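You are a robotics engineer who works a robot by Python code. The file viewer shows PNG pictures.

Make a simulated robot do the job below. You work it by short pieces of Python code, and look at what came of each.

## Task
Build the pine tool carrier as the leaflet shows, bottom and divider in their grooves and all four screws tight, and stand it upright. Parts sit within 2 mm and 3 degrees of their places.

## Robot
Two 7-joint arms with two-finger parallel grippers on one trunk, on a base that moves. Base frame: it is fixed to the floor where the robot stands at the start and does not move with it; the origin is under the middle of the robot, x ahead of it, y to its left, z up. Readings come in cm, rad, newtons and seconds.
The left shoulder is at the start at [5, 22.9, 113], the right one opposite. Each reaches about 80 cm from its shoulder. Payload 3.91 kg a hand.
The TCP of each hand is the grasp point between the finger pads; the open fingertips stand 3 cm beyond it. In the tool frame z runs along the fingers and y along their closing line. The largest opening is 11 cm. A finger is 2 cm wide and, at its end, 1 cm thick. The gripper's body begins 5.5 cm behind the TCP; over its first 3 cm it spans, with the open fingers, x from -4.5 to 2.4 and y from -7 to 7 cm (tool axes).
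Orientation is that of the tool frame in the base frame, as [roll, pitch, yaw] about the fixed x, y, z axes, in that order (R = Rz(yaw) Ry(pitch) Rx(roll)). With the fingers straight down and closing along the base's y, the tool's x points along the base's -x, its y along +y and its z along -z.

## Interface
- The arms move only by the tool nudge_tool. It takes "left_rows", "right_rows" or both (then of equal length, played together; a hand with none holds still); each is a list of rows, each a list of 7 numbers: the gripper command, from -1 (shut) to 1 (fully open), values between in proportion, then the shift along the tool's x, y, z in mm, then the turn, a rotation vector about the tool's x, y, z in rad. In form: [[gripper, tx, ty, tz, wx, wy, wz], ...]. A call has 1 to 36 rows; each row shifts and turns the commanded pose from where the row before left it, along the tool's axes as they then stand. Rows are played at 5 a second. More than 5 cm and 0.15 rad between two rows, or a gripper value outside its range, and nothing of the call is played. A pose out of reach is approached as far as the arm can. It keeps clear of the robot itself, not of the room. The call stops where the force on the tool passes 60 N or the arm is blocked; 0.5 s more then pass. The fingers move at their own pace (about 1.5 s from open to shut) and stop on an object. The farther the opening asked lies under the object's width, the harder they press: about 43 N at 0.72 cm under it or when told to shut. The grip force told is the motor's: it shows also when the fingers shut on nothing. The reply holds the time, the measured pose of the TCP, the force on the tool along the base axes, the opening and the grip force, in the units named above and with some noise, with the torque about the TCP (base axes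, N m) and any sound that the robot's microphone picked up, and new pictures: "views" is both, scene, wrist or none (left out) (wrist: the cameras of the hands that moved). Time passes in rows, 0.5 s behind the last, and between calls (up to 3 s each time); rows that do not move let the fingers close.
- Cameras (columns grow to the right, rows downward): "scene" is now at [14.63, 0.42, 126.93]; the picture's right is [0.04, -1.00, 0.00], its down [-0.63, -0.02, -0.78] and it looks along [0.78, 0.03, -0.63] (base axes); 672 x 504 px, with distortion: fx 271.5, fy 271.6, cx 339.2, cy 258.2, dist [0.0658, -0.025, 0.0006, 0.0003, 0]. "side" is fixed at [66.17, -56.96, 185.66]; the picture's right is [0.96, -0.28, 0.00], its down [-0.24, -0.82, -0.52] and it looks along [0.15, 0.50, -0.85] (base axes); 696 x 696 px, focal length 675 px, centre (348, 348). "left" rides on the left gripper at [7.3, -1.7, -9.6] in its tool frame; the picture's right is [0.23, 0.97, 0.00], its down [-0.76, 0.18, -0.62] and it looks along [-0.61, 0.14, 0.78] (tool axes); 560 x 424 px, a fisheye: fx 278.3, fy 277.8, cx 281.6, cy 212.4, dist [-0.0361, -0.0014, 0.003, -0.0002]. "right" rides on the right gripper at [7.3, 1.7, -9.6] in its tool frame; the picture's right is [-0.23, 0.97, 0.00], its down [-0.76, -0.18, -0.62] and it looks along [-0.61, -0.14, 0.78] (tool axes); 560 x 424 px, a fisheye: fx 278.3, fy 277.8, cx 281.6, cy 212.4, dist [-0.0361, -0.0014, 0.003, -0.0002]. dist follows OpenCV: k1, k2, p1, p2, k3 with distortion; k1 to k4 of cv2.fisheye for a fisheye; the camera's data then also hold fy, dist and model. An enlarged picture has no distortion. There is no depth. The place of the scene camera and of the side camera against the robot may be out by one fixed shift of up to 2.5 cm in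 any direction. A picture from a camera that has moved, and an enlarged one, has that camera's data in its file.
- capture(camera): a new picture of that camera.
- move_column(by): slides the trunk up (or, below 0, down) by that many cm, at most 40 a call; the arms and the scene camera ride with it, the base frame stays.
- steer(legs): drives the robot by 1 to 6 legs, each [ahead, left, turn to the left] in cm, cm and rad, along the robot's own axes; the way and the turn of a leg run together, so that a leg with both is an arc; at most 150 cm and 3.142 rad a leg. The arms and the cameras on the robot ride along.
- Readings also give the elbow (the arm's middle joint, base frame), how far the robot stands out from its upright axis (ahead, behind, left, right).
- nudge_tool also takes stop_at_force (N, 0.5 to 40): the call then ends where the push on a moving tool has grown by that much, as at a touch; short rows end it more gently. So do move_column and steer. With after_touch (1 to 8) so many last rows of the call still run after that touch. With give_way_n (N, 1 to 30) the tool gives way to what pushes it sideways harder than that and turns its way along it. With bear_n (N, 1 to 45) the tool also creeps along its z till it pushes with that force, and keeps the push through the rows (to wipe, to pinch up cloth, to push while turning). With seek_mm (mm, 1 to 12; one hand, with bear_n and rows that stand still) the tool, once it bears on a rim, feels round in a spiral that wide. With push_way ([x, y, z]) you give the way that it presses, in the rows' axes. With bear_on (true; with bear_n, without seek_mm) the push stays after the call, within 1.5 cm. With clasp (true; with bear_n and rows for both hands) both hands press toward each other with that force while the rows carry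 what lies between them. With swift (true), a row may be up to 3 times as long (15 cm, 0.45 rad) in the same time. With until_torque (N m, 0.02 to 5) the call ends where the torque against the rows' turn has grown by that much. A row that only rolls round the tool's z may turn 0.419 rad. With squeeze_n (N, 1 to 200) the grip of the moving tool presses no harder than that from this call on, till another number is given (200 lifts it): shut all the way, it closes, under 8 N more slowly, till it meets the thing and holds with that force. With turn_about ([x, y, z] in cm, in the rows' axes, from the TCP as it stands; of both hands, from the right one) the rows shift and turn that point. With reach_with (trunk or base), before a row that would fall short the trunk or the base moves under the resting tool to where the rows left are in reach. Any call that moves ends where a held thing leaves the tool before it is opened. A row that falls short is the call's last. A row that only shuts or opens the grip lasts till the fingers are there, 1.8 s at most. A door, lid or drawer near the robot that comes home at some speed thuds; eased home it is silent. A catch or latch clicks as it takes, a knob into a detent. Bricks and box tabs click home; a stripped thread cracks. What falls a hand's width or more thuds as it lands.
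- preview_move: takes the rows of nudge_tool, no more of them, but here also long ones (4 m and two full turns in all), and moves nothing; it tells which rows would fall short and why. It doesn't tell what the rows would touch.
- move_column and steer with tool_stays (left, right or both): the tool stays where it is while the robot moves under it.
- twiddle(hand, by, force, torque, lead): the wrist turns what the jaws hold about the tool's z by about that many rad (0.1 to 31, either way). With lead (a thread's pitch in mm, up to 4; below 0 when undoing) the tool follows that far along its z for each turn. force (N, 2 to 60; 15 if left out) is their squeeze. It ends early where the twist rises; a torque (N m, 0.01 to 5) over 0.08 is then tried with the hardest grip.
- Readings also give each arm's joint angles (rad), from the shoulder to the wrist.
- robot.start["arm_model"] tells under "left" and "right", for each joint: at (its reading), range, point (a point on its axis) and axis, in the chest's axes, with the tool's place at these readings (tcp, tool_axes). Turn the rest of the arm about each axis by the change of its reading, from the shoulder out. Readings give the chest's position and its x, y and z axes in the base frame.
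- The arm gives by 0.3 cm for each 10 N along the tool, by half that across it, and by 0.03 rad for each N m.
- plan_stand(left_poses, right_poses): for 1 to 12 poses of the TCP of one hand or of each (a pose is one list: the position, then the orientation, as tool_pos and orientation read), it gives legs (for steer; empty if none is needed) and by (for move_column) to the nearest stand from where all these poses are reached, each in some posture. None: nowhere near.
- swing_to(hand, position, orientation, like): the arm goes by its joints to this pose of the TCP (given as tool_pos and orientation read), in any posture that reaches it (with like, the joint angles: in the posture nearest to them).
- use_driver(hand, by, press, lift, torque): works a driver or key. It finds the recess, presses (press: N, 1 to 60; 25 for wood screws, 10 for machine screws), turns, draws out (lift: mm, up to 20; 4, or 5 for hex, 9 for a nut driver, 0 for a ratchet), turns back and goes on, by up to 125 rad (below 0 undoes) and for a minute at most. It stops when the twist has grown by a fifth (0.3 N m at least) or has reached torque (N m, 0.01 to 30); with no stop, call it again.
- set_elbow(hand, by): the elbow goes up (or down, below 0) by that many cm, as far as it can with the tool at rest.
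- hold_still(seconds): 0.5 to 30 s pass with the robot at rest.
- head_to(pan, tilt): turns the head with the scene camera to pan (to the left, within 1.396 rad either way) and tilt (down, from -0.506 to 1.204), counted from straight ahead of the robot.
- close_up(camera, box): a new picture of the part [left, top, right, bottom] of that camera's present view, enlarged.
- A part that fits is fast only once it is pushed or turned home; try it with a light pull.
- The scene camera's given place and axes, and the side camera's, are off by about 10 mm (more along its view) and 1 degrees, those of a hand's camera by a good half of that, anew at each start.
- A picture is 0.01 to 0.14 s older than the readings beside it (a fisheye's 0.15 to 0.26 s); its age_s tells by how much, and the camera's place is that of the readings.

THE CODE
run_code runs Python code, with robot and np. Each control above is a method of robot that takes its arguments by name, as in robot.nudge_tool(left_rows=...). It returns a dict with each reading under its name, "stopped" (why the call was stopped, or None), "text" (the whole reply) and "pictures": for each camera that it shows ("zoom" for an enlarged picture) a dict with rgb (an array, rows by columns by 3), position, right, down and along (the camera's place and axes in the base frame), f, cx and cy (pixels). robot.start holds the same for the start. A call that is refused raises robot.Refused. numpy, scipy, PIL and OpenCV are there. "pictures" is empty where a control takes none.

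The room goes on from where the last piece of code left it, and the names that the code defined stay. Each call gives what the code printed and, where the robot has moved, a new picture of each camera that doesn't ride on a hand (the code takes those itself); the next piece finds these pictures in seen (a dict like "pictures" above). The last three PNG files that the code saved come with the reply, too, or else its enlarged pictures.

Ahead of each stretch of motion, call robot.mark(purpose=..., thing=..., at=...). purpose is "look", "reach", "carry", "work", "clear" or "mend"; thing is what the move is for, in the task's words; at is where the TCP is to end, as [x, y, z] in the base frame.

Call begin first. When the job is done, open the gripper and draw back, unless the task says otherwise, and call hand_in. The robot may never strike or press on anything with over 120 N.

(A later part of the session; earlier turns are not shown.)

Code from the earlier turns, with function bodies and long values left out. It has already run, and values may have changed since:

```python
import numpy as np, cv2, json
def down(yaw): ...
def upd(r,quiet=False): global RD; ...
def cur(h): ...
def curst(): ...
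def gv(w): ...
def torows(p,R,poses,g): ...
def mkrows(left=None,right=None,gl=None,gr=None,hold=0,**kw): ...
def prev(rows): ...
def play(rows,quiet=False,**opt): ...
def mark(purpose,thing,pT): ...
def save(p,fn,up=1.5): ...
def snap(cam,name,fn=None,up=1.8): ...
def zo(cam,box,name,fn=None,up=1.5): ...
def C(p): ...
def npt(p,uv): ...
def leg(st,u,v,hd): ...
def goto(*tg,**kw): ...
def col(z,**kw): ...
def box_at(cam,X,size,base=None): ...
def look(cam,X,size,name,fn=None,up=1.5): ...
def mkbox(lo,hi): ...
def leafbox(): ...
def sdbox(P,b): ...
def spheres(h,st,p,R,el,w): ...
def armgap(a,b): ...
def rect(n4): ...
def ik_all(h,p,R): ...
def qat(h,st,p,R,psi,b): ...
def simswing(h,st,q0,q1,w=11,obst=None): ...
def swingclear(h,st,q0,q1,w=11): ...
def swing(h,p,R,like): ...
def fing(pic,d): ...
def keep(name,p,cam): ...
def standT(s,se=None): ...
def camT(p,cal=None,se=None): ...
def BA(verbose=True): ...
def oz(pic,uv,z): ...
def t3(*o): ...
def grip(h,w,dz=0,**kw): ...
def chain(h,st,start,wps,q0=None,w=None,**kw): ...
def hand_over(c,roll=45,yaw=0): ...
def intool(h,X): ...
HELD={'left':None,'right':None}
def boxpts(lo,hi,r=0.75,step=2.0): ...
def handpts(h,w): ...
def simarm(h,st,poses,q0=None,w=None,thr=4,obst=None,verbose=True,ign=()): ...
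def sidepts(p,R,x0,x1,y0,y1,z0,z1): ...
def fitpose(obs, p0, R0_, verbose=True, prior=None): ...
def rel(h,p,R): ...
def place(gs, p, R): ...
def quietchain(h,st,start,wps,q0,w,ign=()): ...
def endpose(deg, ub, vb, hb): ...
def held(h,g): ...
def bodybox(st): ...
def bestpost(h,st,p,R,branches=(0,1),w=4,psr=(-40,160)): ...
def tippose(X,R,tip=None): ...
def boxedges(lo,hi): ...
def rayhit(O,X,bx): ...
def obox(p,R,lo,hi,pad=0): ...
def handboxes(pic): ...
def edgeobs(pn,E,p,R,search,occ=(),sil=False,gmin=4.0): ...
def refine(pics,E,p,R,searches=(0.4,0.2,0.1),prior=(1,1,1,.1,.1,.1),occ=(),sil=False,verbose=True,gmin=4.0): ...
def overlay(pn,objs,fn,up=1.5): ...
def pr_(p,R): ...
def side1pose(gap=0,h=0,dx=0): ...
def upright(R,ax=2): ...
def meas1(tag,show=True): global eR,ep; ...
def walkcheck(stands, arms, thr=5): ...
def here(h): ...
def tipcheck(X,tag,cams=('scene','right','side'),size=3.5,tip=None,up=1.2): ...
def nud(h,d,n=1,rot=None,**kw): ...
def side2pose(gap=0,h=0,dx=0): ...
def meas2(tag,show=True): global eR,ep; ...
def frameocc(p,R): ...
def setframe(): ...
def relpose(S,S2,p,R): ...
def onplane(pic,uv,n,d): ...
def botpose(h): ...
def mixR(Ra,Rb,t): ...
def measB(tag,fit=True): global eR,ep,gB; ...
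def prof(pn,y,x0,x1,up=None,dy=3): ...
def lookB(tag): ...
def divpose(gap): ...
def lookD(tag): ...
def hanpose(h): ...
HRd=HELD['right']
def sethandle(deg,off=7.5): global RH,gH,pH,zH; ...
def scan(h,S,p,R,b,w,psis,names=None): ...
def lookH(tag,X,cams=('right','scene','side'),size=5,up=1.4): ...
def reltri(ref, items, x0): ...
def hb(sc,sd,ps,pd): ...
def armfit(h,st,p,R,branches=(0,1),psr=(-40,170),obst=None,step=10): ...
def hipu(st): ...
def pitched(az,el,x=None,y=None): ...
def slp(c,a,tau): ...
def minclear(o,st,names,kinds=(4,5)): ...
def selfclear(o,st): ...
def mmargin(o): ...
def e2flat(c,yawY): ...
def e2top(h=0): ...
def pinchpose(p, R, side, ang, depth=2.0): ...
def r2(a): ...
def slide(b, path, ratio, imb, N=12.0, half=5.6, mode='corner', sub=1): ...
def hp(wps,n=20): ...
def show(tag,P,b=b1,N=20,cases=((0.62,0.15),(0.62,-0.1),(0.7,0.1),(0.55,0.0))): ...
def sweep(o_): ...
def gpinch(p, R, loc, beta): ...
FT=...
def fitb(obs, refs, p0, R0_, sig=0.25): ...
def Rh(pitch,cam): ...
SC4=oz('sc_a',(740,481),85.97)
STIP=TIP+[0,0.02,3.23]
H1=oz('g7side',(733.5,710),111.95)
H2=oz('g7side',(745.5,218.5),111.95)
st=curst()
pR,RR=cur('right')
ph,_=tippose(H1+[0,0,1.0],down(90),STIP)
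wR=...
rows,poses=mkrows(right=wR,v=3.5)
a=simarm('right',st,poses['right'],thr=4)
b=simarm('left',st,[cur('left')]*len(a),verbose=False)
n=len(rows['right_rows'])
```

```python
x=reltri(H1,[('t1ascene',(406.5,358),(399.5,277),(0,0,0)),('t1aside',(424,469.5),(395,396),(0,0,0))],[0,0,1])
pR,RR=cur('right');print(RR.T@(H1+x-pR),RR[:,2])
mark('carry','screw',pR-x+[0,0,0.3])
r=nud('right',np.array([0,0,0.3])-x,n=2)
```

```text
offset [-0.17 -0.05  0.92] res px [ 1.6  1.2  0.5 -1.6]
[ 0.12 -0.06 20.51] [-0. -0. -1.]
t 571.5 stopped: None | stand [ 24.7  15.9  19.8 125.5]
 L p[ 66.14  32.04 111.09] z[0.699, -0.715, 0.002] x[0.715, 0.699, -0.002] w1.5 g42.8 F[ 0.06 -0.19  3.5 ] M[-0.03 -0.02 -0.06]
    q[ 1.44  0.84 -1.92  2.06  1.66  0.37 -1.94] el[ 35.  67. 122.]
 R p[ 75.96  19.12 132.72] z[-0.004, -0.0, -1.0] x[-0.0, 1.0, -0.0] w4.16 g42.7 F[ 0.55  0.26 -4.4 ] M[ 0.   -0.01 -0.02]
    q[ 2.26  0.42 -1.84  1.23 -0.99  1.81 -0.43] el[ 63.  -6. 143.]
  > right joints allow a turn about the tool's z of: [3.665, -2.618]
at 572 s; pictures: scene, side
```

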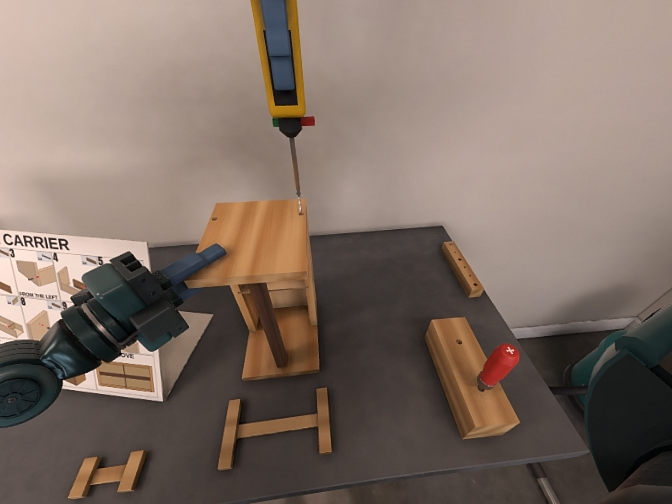

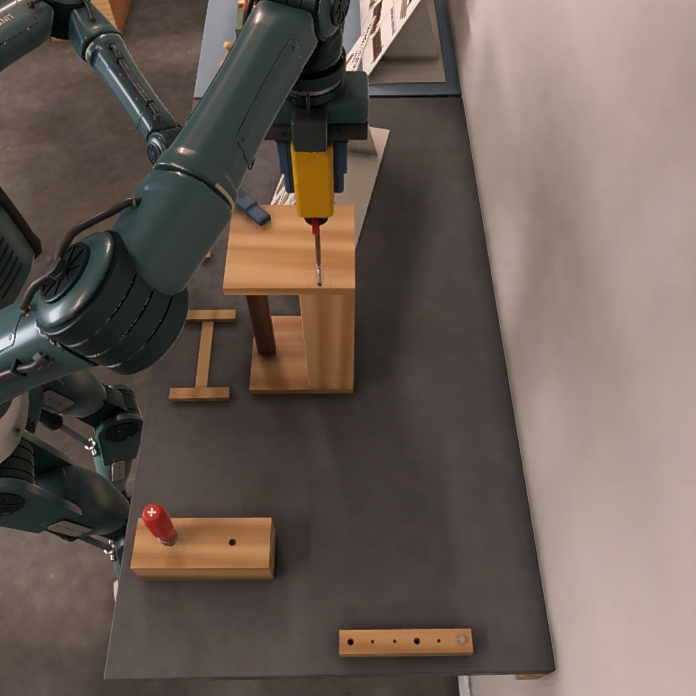

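```python
tipcheck(H1,'t1b',cams=('scene','side'),tip=STIP,size=4)
```

```text
scene tip,target [[395.0, 285.0], [404.0, 317.0]]
side tip,target [[429.0, 400.0], [425.0, 433.0]]
at 572 s; pictures: a.png, b.png
```

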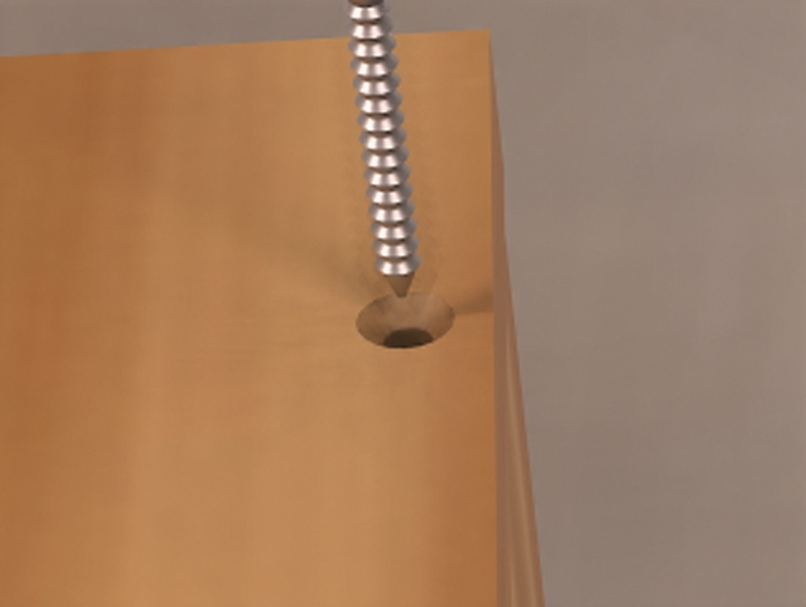

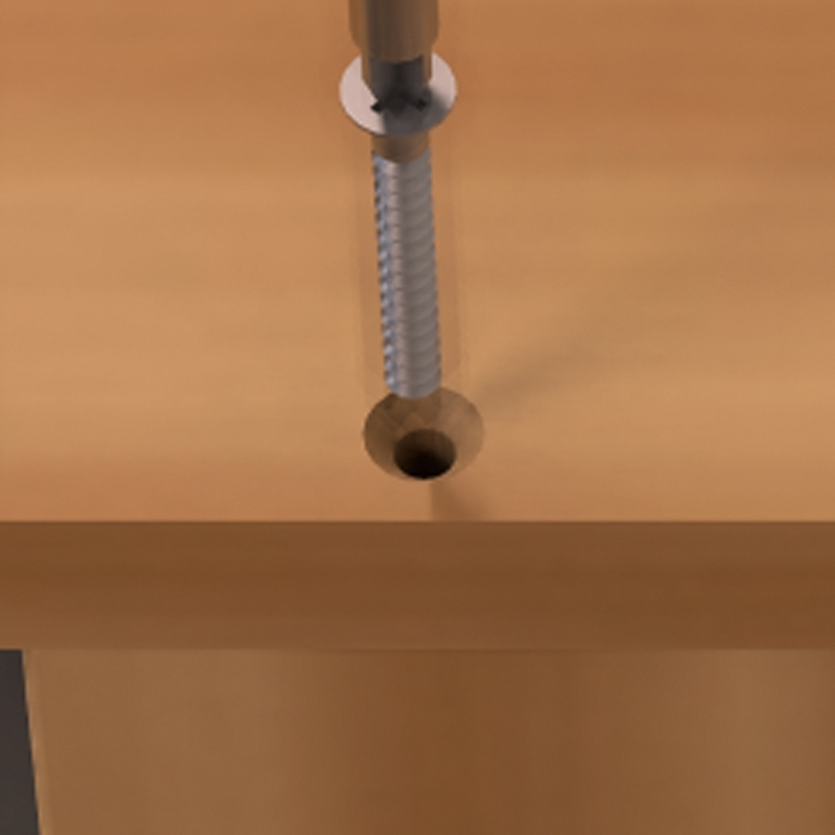

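```python
mark('work','screw',cur('right')[0]+[0,0,-3.8])
r=upd(robot.use_driver(hand='right',by=125,press=25,lift=15))
```

```text
t 599.9 stopped: the driver has come to a stand: the screw is home, or wants a harder push | stand [ 24.7  15.9  19.8 125.5]
 L p[ 66.12  32.03 111.09] z[0.701, -0.714, 0.001] x[0.714, 0.701, -0.002] w1.5 g42.8 F[ 0.54 -0.78  3.3 ] M[ 0.09 -0.03  0.17]
    q[ 1.44  0.84 -1.92  2.06  1.67  0.37 -1.95] el[ 35.  67. 122.]
 R p[ 76.16  19.2  129.11] z[-0.008, -0.004, -1.0] x[-0.026, 1.0, -0.004] w4.16 g43.2 F[ 0.05  0.54 -4.4 ] M[0.06 0.01 0.01]
    q[ 2.2   0.46 -1.83  1.31 -1.03  1.75 -0.42] el[ 63.  -7. 142.]
  > turned: 0.0
  > stopped: the driver has come to a stand: the screw is home, or wants a harder push
at 600 s; pictures: scene, side
```

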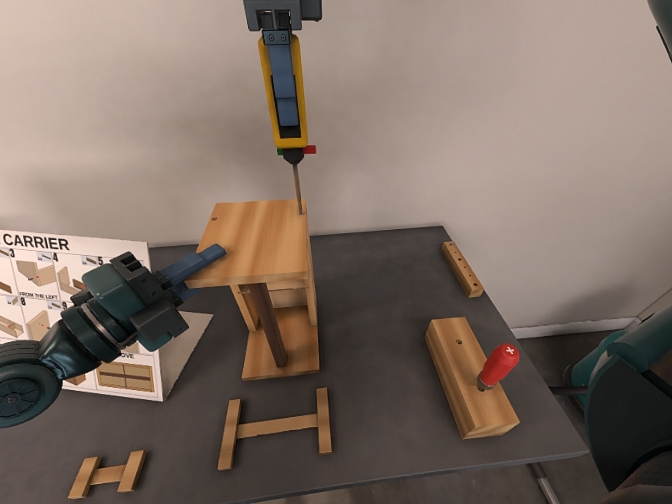

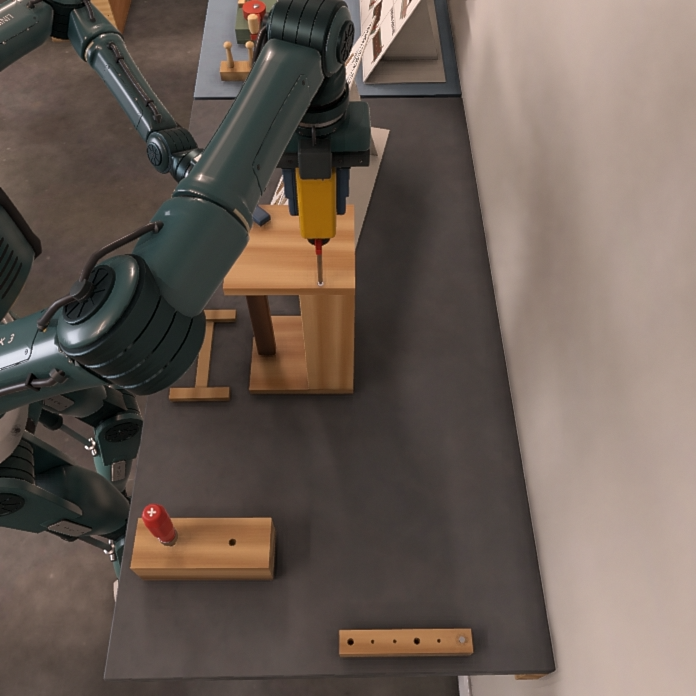

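```python
tipcheck(H1,'t1c',cams=('scene','side','right'),size=4)
```

```text
scene tip,target [[399.0, 296.0], [404.0, 298.0]]
side tip,target [[426.0, 413.0], [406.0, 414.0]]
right tip,target [[345.0, 344.0], [332.0, 355.0]]
at 600 s; pictures: a.png, b.png, c.png
```

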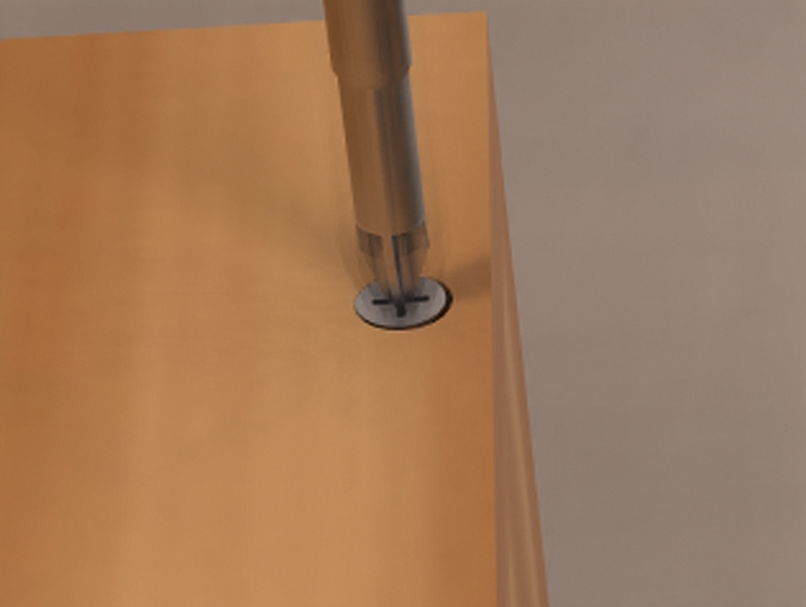

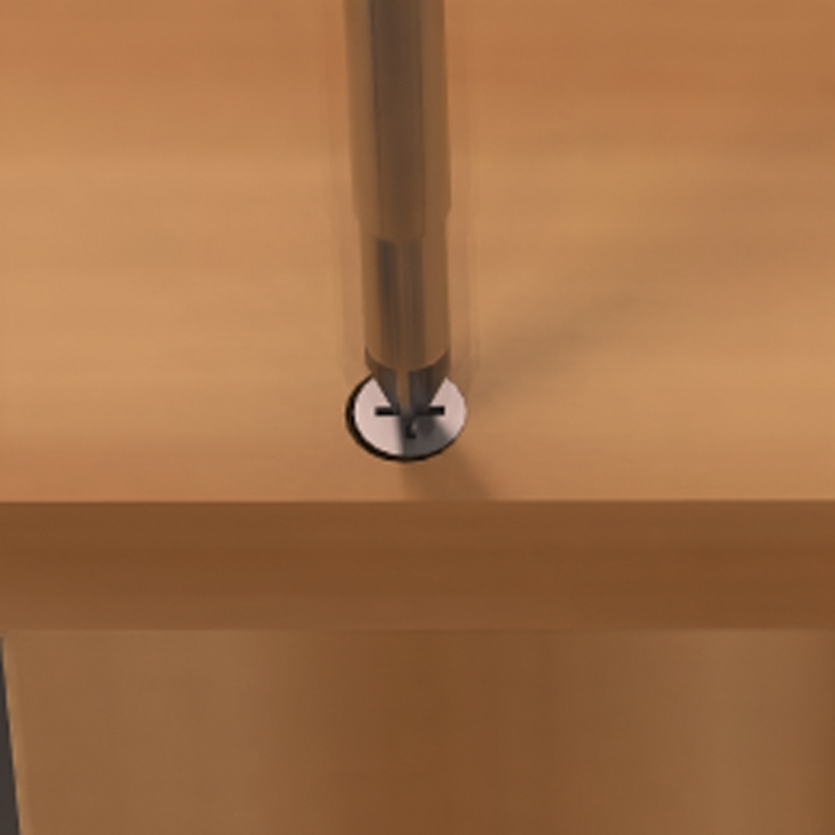

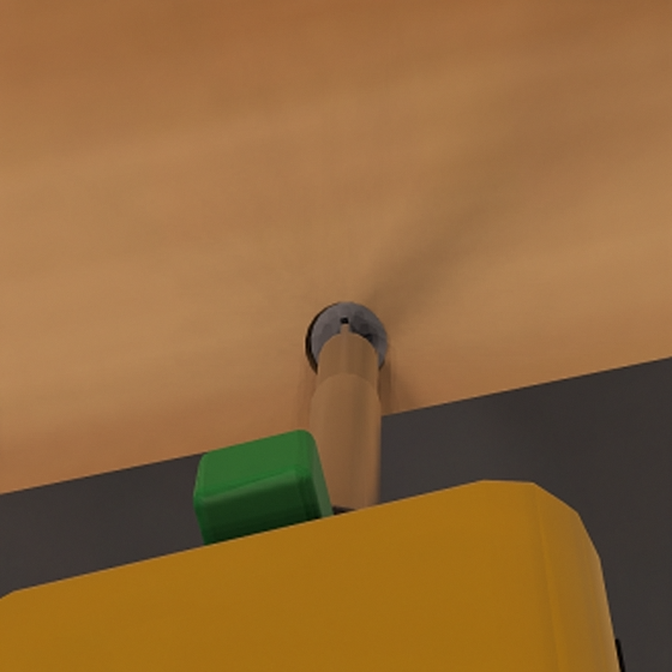

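```python
HELD['right']=HRd;st=curst();pR,RR=cur('right')
TIP=np.array([0.17,0.0,17.23]);STIP=np.array([0.12,-0.05,20.5])
ph,_=tippose(SC4+[0,0,1.1],down(90))
wR=[(pR+[0,0,2.6],RR,1.6),(np.array([78,8,131.]),down(90)),(np.array([88,-12,116.]),down(90)),(ph+[-1,0.3,2.5],down(90),3.0),(ph,down(90),1.3)]
rows,poses=mkrows(right=wR,v=3.8);a=simarm('right',st,poses['right'],thr=4);pv=prev(rows)
prev({'right_rows':rows['right_rows']+[[-1,0,0,15,0,0,0],[-1,0,5,0,0,0,0]]})
```

```text
right n 21 end q [ 1.68  0.85 -2.11  0.5  -1.13  1.42 -1.63] el [ 65. -18. 127.] psi 100 min margin 0.19 maxstep 0.14 {('side1', 'held'): (1.6, 0), ('bot', 'held'): (3.0, 0), ('top', 'held'): (0.1, 0), ('rack', 'held'): (0.6, 20)}
preview: every row is in reach
preview: every row is in reach
at 600 s; pictures: scene, side
```

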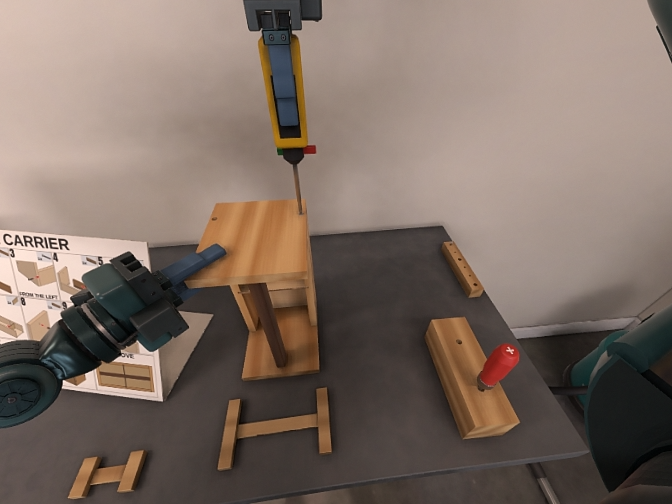

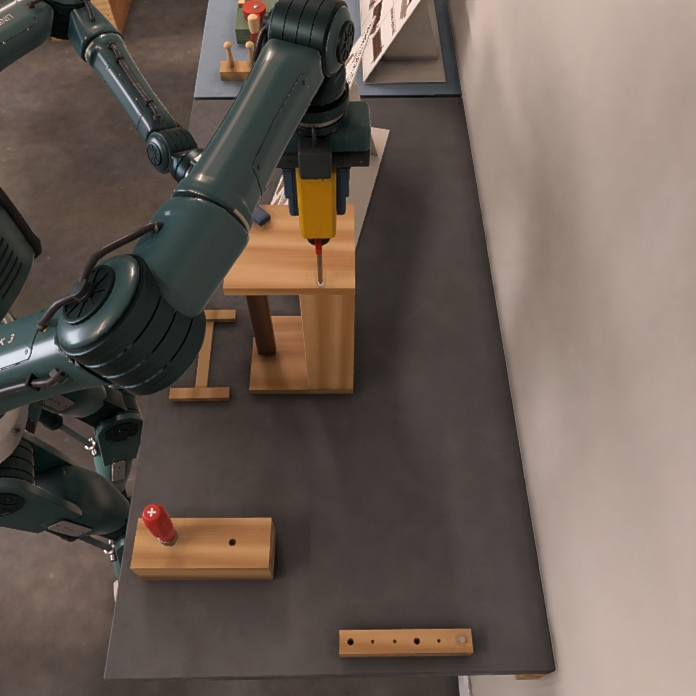

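```python
n=len(rows['right_rows']);rows['left_rows']=[[-1.0,0,0,0,0,0,0]]*2+[[gv(3.2),0,0,0,0,0,0]]*(n-2)
mark('reach','screw',ph);r=play(rows);print(ph)
```

```text
t 604.6 stopped: None | stand [ 24.8  15.8  19.8 125.7]
 L p[ 66.12  32.03 111.04] z[0.701, -0.714, 0.001] x[0.714, 0.701, -0.002] w3.18 g0.1 F[-0.34  0.11  0.2 ] M[-0.01  0.01 -0.01]
    q[ 1.43  0.84 -1.92  2.05  1.66  0.38 -1.94] el[ 35.  67. 122.]
 R p[ 94.87 -20.97 104.29] z[0.001, -0.0, -1.0] x[0.001, 1.0, 0.0] w4.16 g42.6 F[-0.25 -0.59 -3.6 ] M[-0.02  0.01 -0.03]
    q[ 1.63  0.86 -1.95  0.48 -1.25  1.46 -1.63] el[ 65. -17. 126.]
  > left joints allow a turn about the tool's z of: [1.047, -6.283]
  > right joints allow a turn about the tool's z of: [4.712, -1.396]
[ 94.75 -21.12 104.3 ]
at 605 s; pictures: scene, side
```

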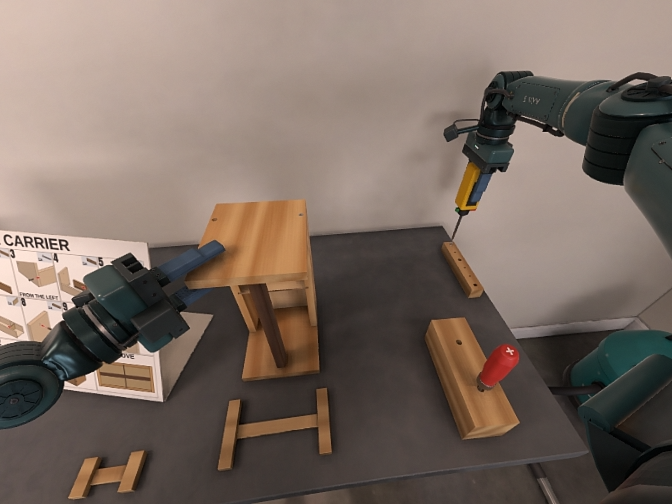

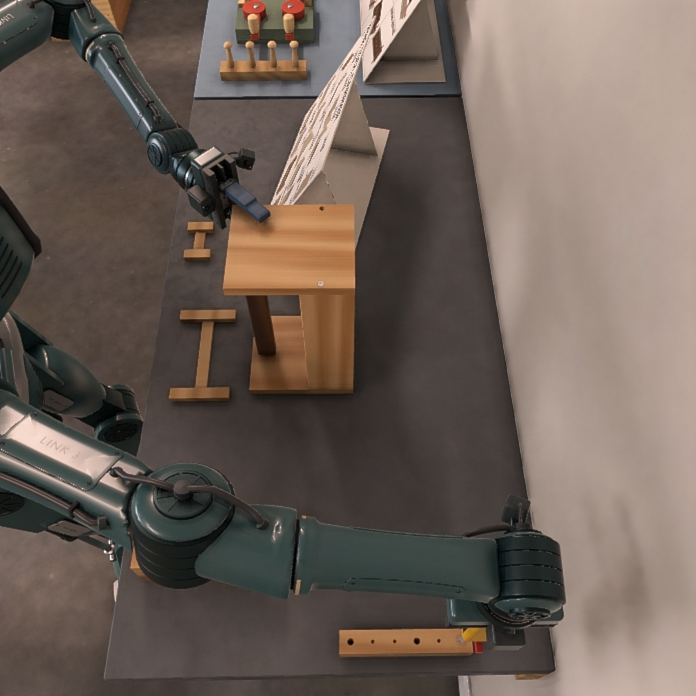

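```python
tipcheck(SC4,'s4a',cams=('scene','right'))
look('side',H1,4,'t1d','c.png',1.0)
```

```text
scene tip,target [[409.0, 267.0], [402.0, 327.0]]
right tip,target [[343.0, 350.0], [336.0, 338.0]]
at 605 s; pictures: a.png, b.png, c.png
```

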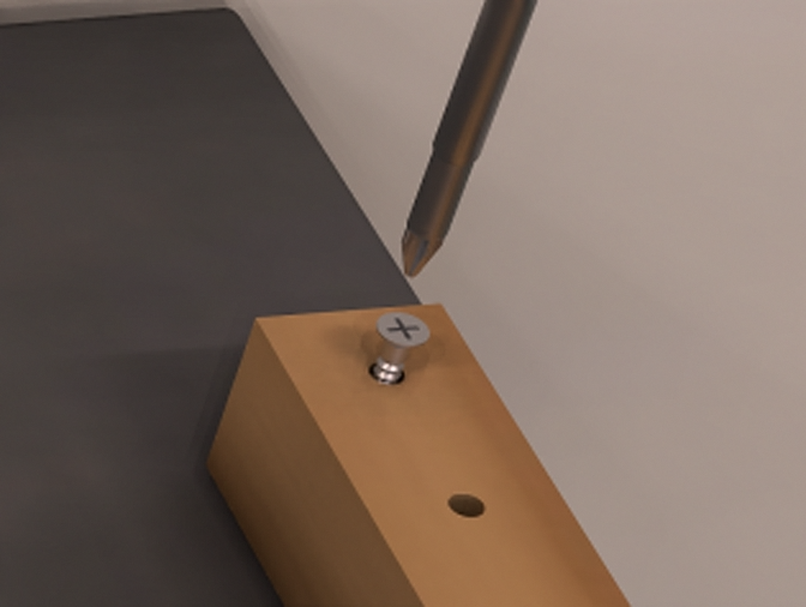

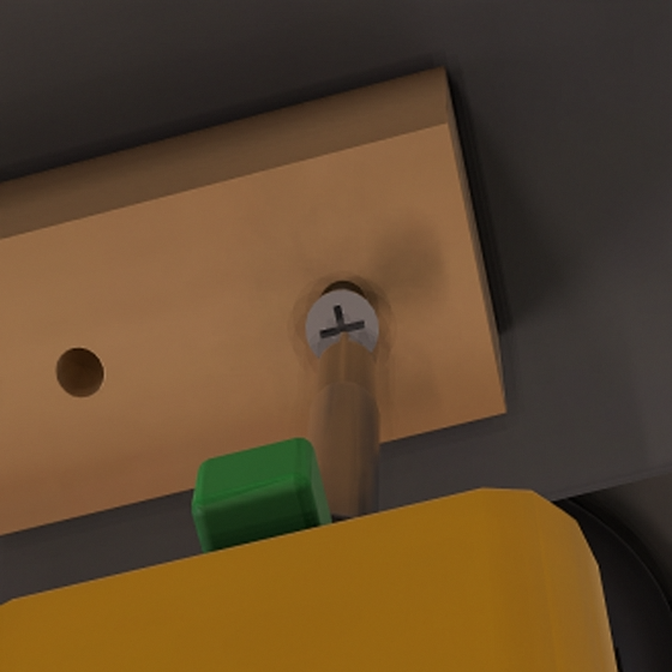

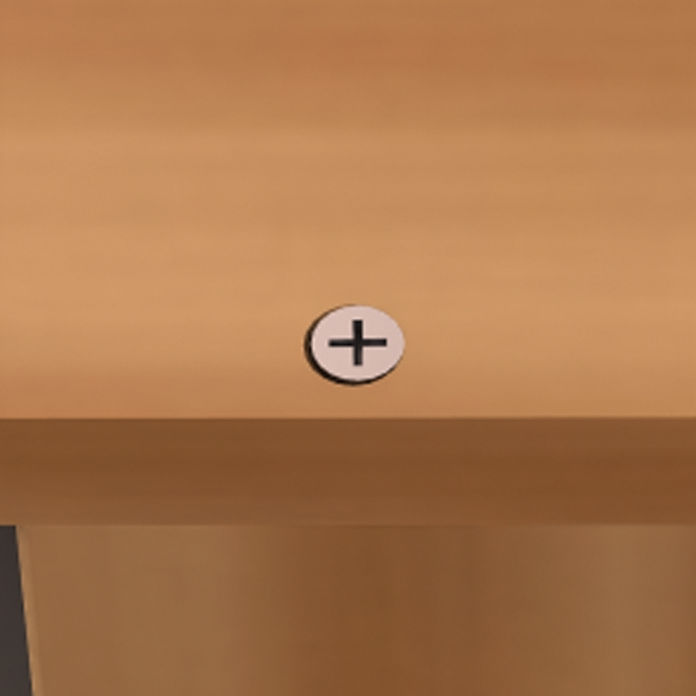

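```python
x=reltri(SC4,[('s4ascene',(403,329),(412,275),(0,0,0)),('s4aright',(342,327),(346,360),(0,0,0.65))],[0,0,1.1])
pR,RR=cur('right');print(RR.T@(SC4+x-pR))
r=nud('right',np.array([0,0,0.68])-x,n=2)
```

```text
offset [0.1 0.1 1. ] res px [ 0.1 -0.   0.  -0.1]
[ 0.13 -0.03 17.32]
t 605.3 stopped: None | stand [ 24.7  15.8  19.8 125.7]
 L p[ 66.11  32.02 111.04] z[0.701, -0.714, 0.001] x[0.714, 0.701, -0.002] w3.18 g0.0 F[0.67 0.19 0.4 ] M[ 0.01 -0.02 -0.01]
    q[ 1.43  0.84 -1.92  2.05  1.66  0.38 -1.94] el[ 35.  67. 122.]
 R p[ 94.79 -21.31 103.98] z[0.001, -0.0, -1.0] x[0.001, 1.0, 0.0] w4.16 g42.9 F[-0.55 -0.26 -3.5 ] M[ 0.03 -0.    0.01]
    q[ 1.63  0.87 -1.95  0.5  -1.26  1.45 -1.62] el[ 65. -18. 126.]
  > right joints allow a turn about the tool's z of: [4.712, -1.396]
at 605 s; pictures: scene, side
```

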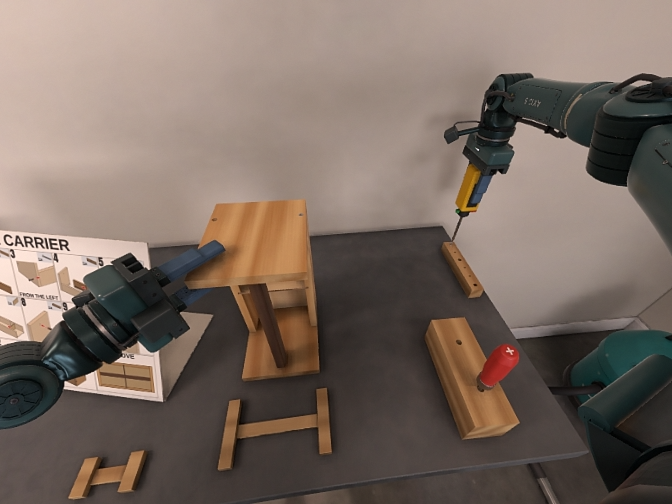

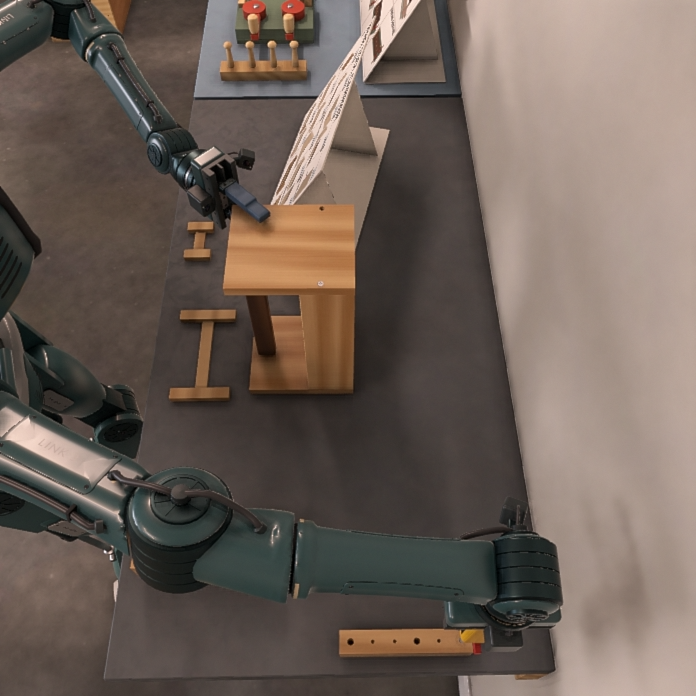

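```python
tipcheck(SC4,'s4b',cams=('scene','right'))
```

```text
scene tip,target [[417.0, 285.0], [392.0, 327.0]]
right tip,target [[341.0, 360.0], [332.0, 321.0]]
at 605 s; pictures: a.png, b.png
```

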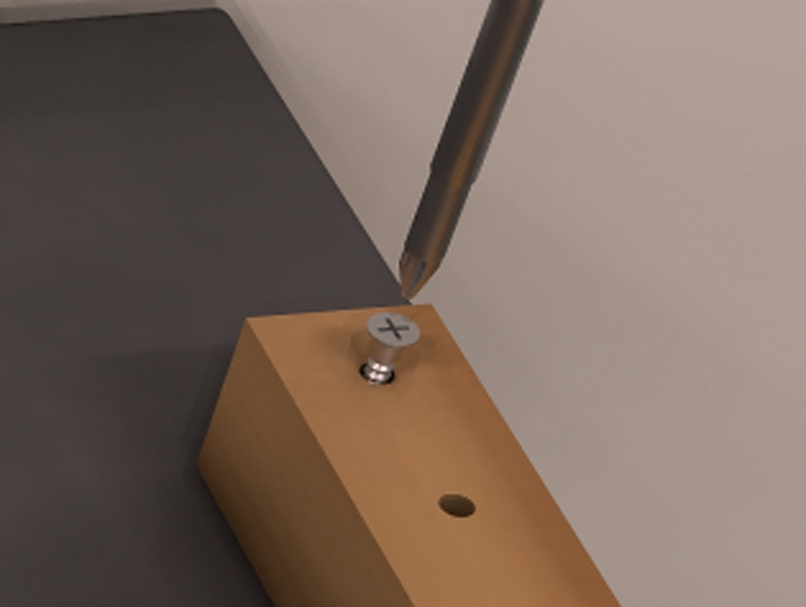

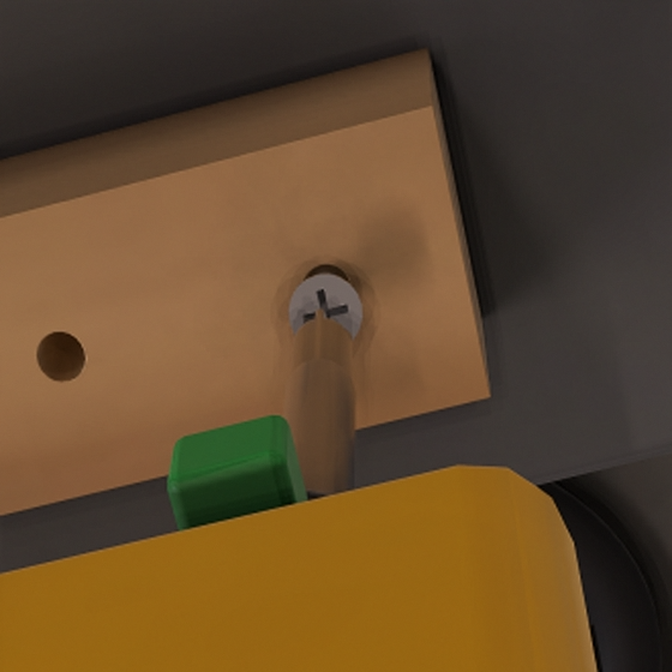

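```python
x=reltri(SC4,[('s4bscene',(393,329),(409,298),(0,0,0)),('s4bright',(325,312),(321,338),(0,0,0.65))],[0,0,0.7])
if np.hypot(x[0],x[1])<0.12:
    mark('work','screw',cur('right')[0]+[0,0,1.0])
    r=upd(robot.use_driver(hand='right',by=1,press=6,lift=20))
```

```text
offset [-0.02  0.06  0.64] res px [-7.3  0.1 -0.8  4.8]
t 645.1 stopped: None | stand [ 24.7  15.8  19.8 125.7]
 L p[ 66.12  32.03 111.03] z[0.701, -0.714, 0.001] x[0.714, 0.701, -0.002] w3.18 g0.1 F[0.74 0.32 0.  ] M[-0.01  0.03  0.  ]
    q[ 1.43  0.84 -1.92  2.05  1.66  0.38 -1.94] el[ 35.  67. 122.]
 R p[ 94.8  -20.8  105.17] z[-0.008, -0.003, -1.0] x[0.915, 0.404, -0.008] w4.16 g42.4 F[ 0.03 -0.1  -3.4 ] M[0.02 0.01 0.05]
    q[ 1.66  0.88 -1.95  0.52 -1.27  1.47 -0.45] el[ 65. -18. 127.]
  > turned: 0.0
at 645 s; pictures: scene, side
```

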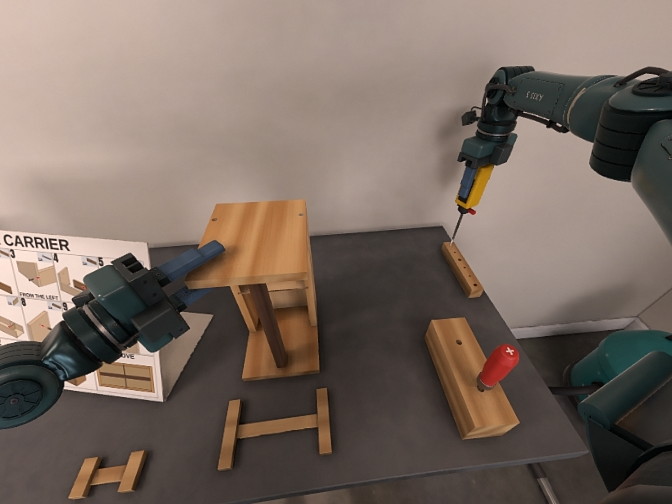

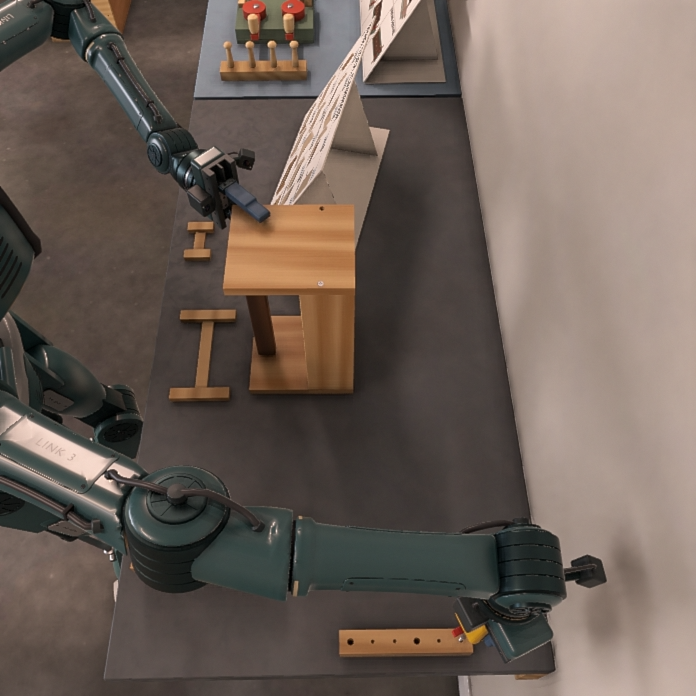

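```python
tipcheck(SC4,'s4c',cams=('scene','right'),size=4.5)
zo('side',[208,175,368,335],'g8side','c.png',1.5)
```

```text
scene tip,target [[417.0, 253.0], [394.0, 355.0]]
right tip,target [[328.0, 371.0], [344.0, 329.0]]
at 645 s; pictures: a.png, b.png, c.png
```

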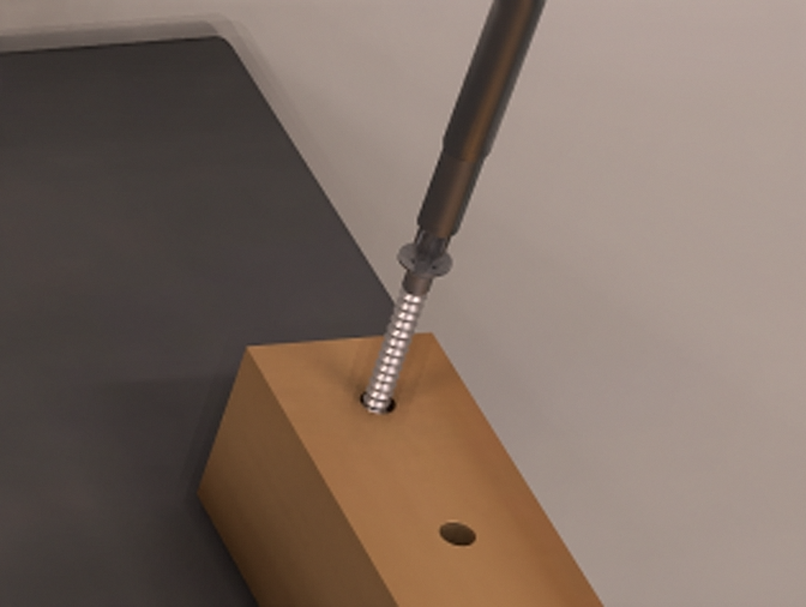

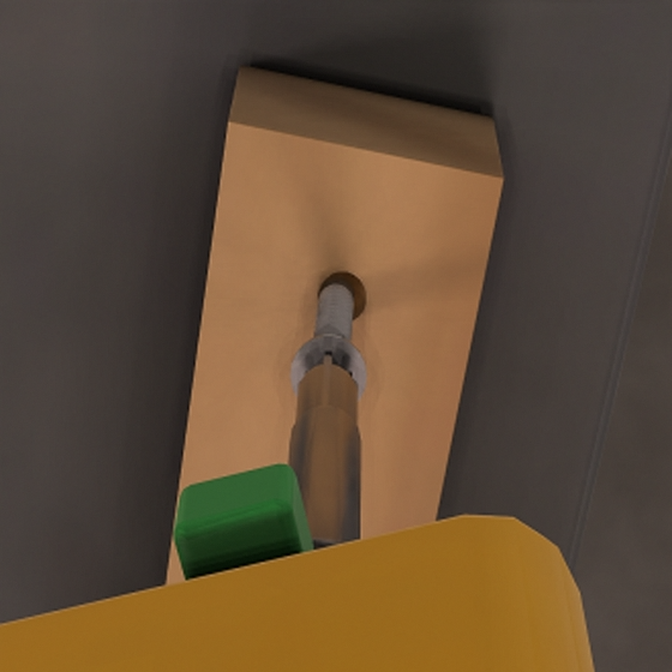

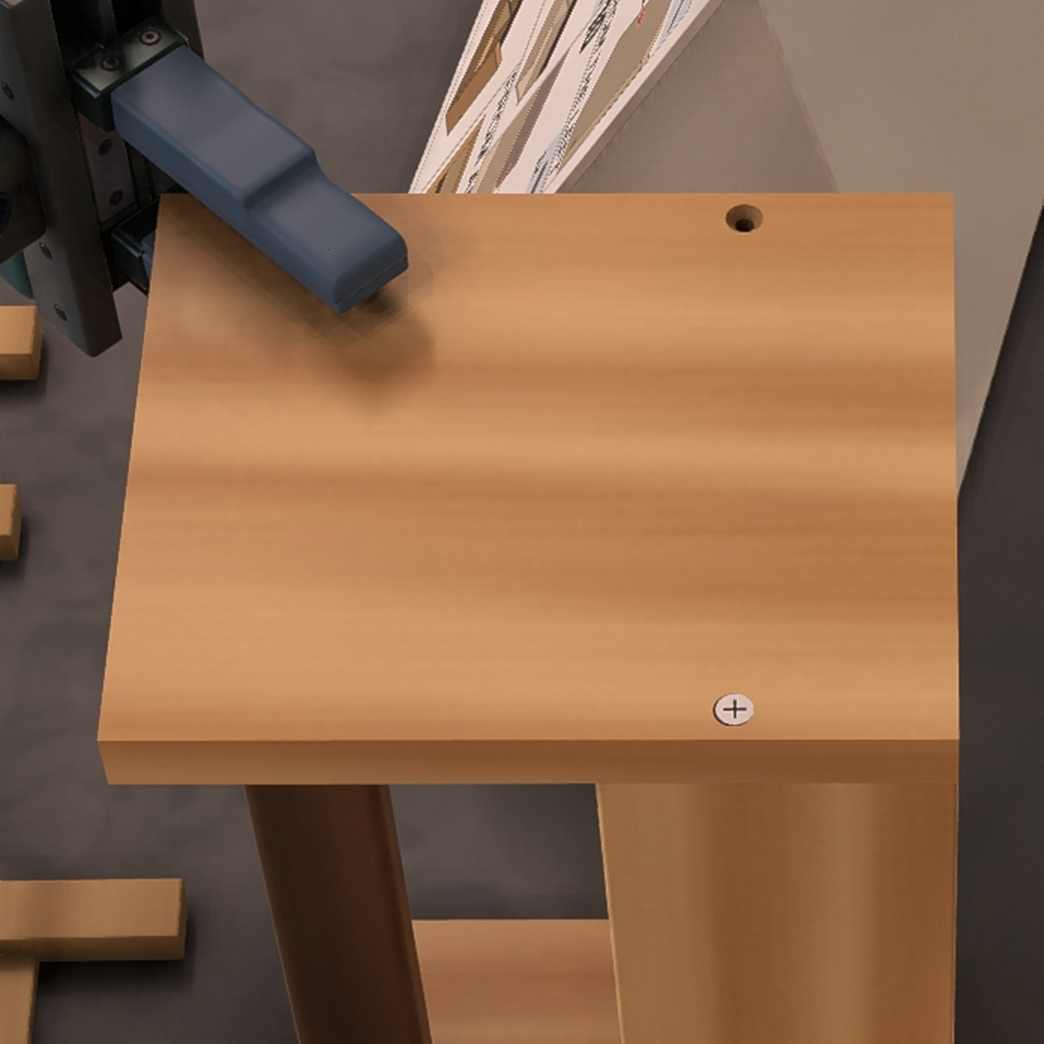

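```python
H2=oz('g8side',(744.5,218),111.95);print(H2)
HELD['right']=np.vstack([HRd,[[0.15,0,18.5,0.4,6],[0.15,0,20.1,0.3,6]]])
st=curst();pR,RR=cur('right')
ph,_=tippose(H2+[0,0,0.9],down(90),STIP)
wR=[(pR-4*RR[:,2],RR,1.6),(np.array([87,-11,121.]),down(50)),(np.array([78,6,134.5]),down(78)),(np.array([75.5,20,135.2]),down(88),3.0),(ph+[0,-1.5,1.2],down(90),2.5),(ph,down(90),1.0)]
rows,poses=mkrows(right=wR,v=3.5);a=simarm('right',st,poses['right'],thr=4);prev(rows);print(len(a),ph)
b=simarm('left',st,[cur('left')]*len(a),verbose=False);print(armgap(a,b));print(np.round([x[0] for x in a[-6:]],2))
```

```text
[ 75.96  32.8  111.95]
right n 28 end q [ 2.13 -0.1  -1.78  0.56 -1.05  1.9  -0.54] el [ 60.   9. 142.] psi 130 min margin 0.06 maxstep 0.17 {('table', 'held'): (3.1, 0), ('wall', 'cam'): (3.0, 1), ('rack', 'held'): (-1.3, 0), ('top', 'held'): (1.0, 27), ('side2', 'held'): (2.5, 27), ('bot', 'held'): (3.5, 27)}
preview: every row is in reach
28 [ 76.01  32.68 133.35]
(7.1, 'held', 'finger')
[[ 2.2   0.15 -1.76  0.89 -1.02  1.89 -0.44]
 [ 2.17  0.05 -1.76  0.76 -1.04  1.9  -0.48]
 [ 2.16 -0.03 -1.77  0.65 -1.04  1.91 -0.51]
 [ 2.14 -0.08 -1.78  0.59 -1.04  1.91 -0.53]
 [ 2.13 -0.09 -1.78  0.57 -1.05  1.9  -0.54]
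 [ 2.13 -0.1  -1.78  0.56 -1.05  1.9  -0.54]]
at 645 s; pictures: scene, side
```

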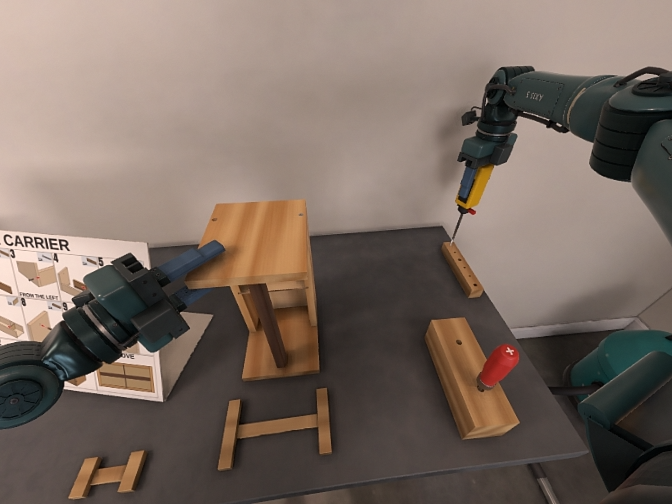

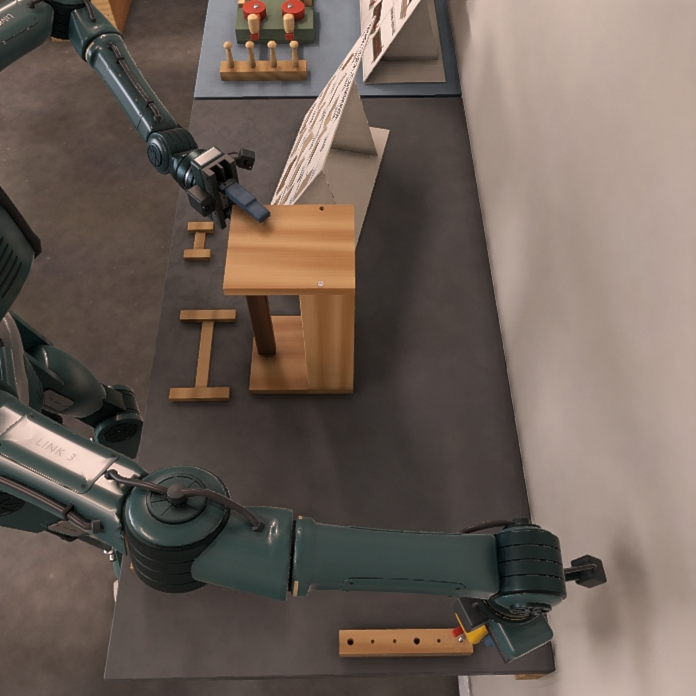

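```python
n=len(rows['right_rows']);rows['left_rows']=[[gv(3.2),0,0,0,0,0,0]]*(n-2)+[[-1.0,0,0,0,0,0,0]]*2
mark('carry','screw',ph);r=play(rows)
```

```text
t 651.1 stopped: None | stand [ 24.8  15.9  19.8 125.7]
 L p[ 66.28  32.16 111.14] z[0.701, -0.713, 0.001] x[0.713, 0.701, -0.002] w1.48 g42.4 F[-0.06  0.19  3.9 ] M[0.08 0.03 0.13]
    q[ 1.43  0.84 -1.92  2.05  1.66  0.38 -1.94] el[ 35.  67. 122.]
 R p[ 75.85  32.66 133.17] z[0.004, -0.003, -1.0] x[0.004, 1.0, -0.003] w4.16 g42.8 F[-0.49 -0.45 -3.  ] M[-0.01 -0.01  0.  ]
    q[ 2.16 -0.08 -1.86  0.61 -0.97  1.87 -0.52] el[ 60.   9. 142.]
  > left joints allow a turn about the tool's z of: [1.047, -6.283]
  > right joints allow a turn about the tool's z of: [3.665, -2.443]
at 651 s; pictures: scene, side
```

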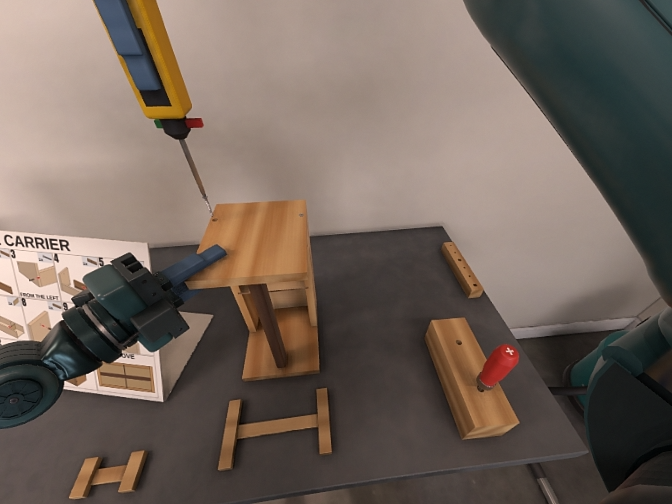

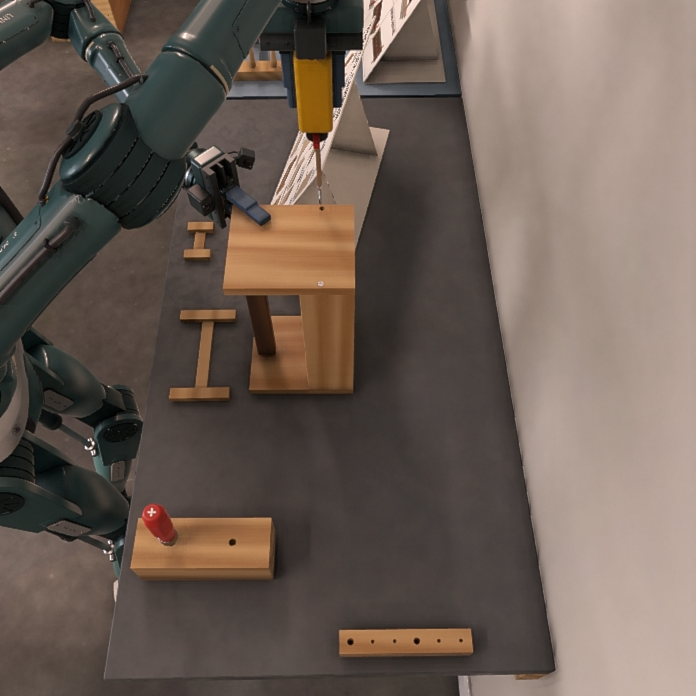

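```python
tipcheck(H2,'t2a',tip=STIP,size=4)
```

```text
scene tip,target [[390.0, 268.0], [410.0, 334.0]]
right tip,target [[333.0, 357.0], [339.0, 331.0]]
side tip,target [[414.0, 394.0], [428.0, 454.0]]
at 651 s; pictures: a.png, b.png, c.png
```

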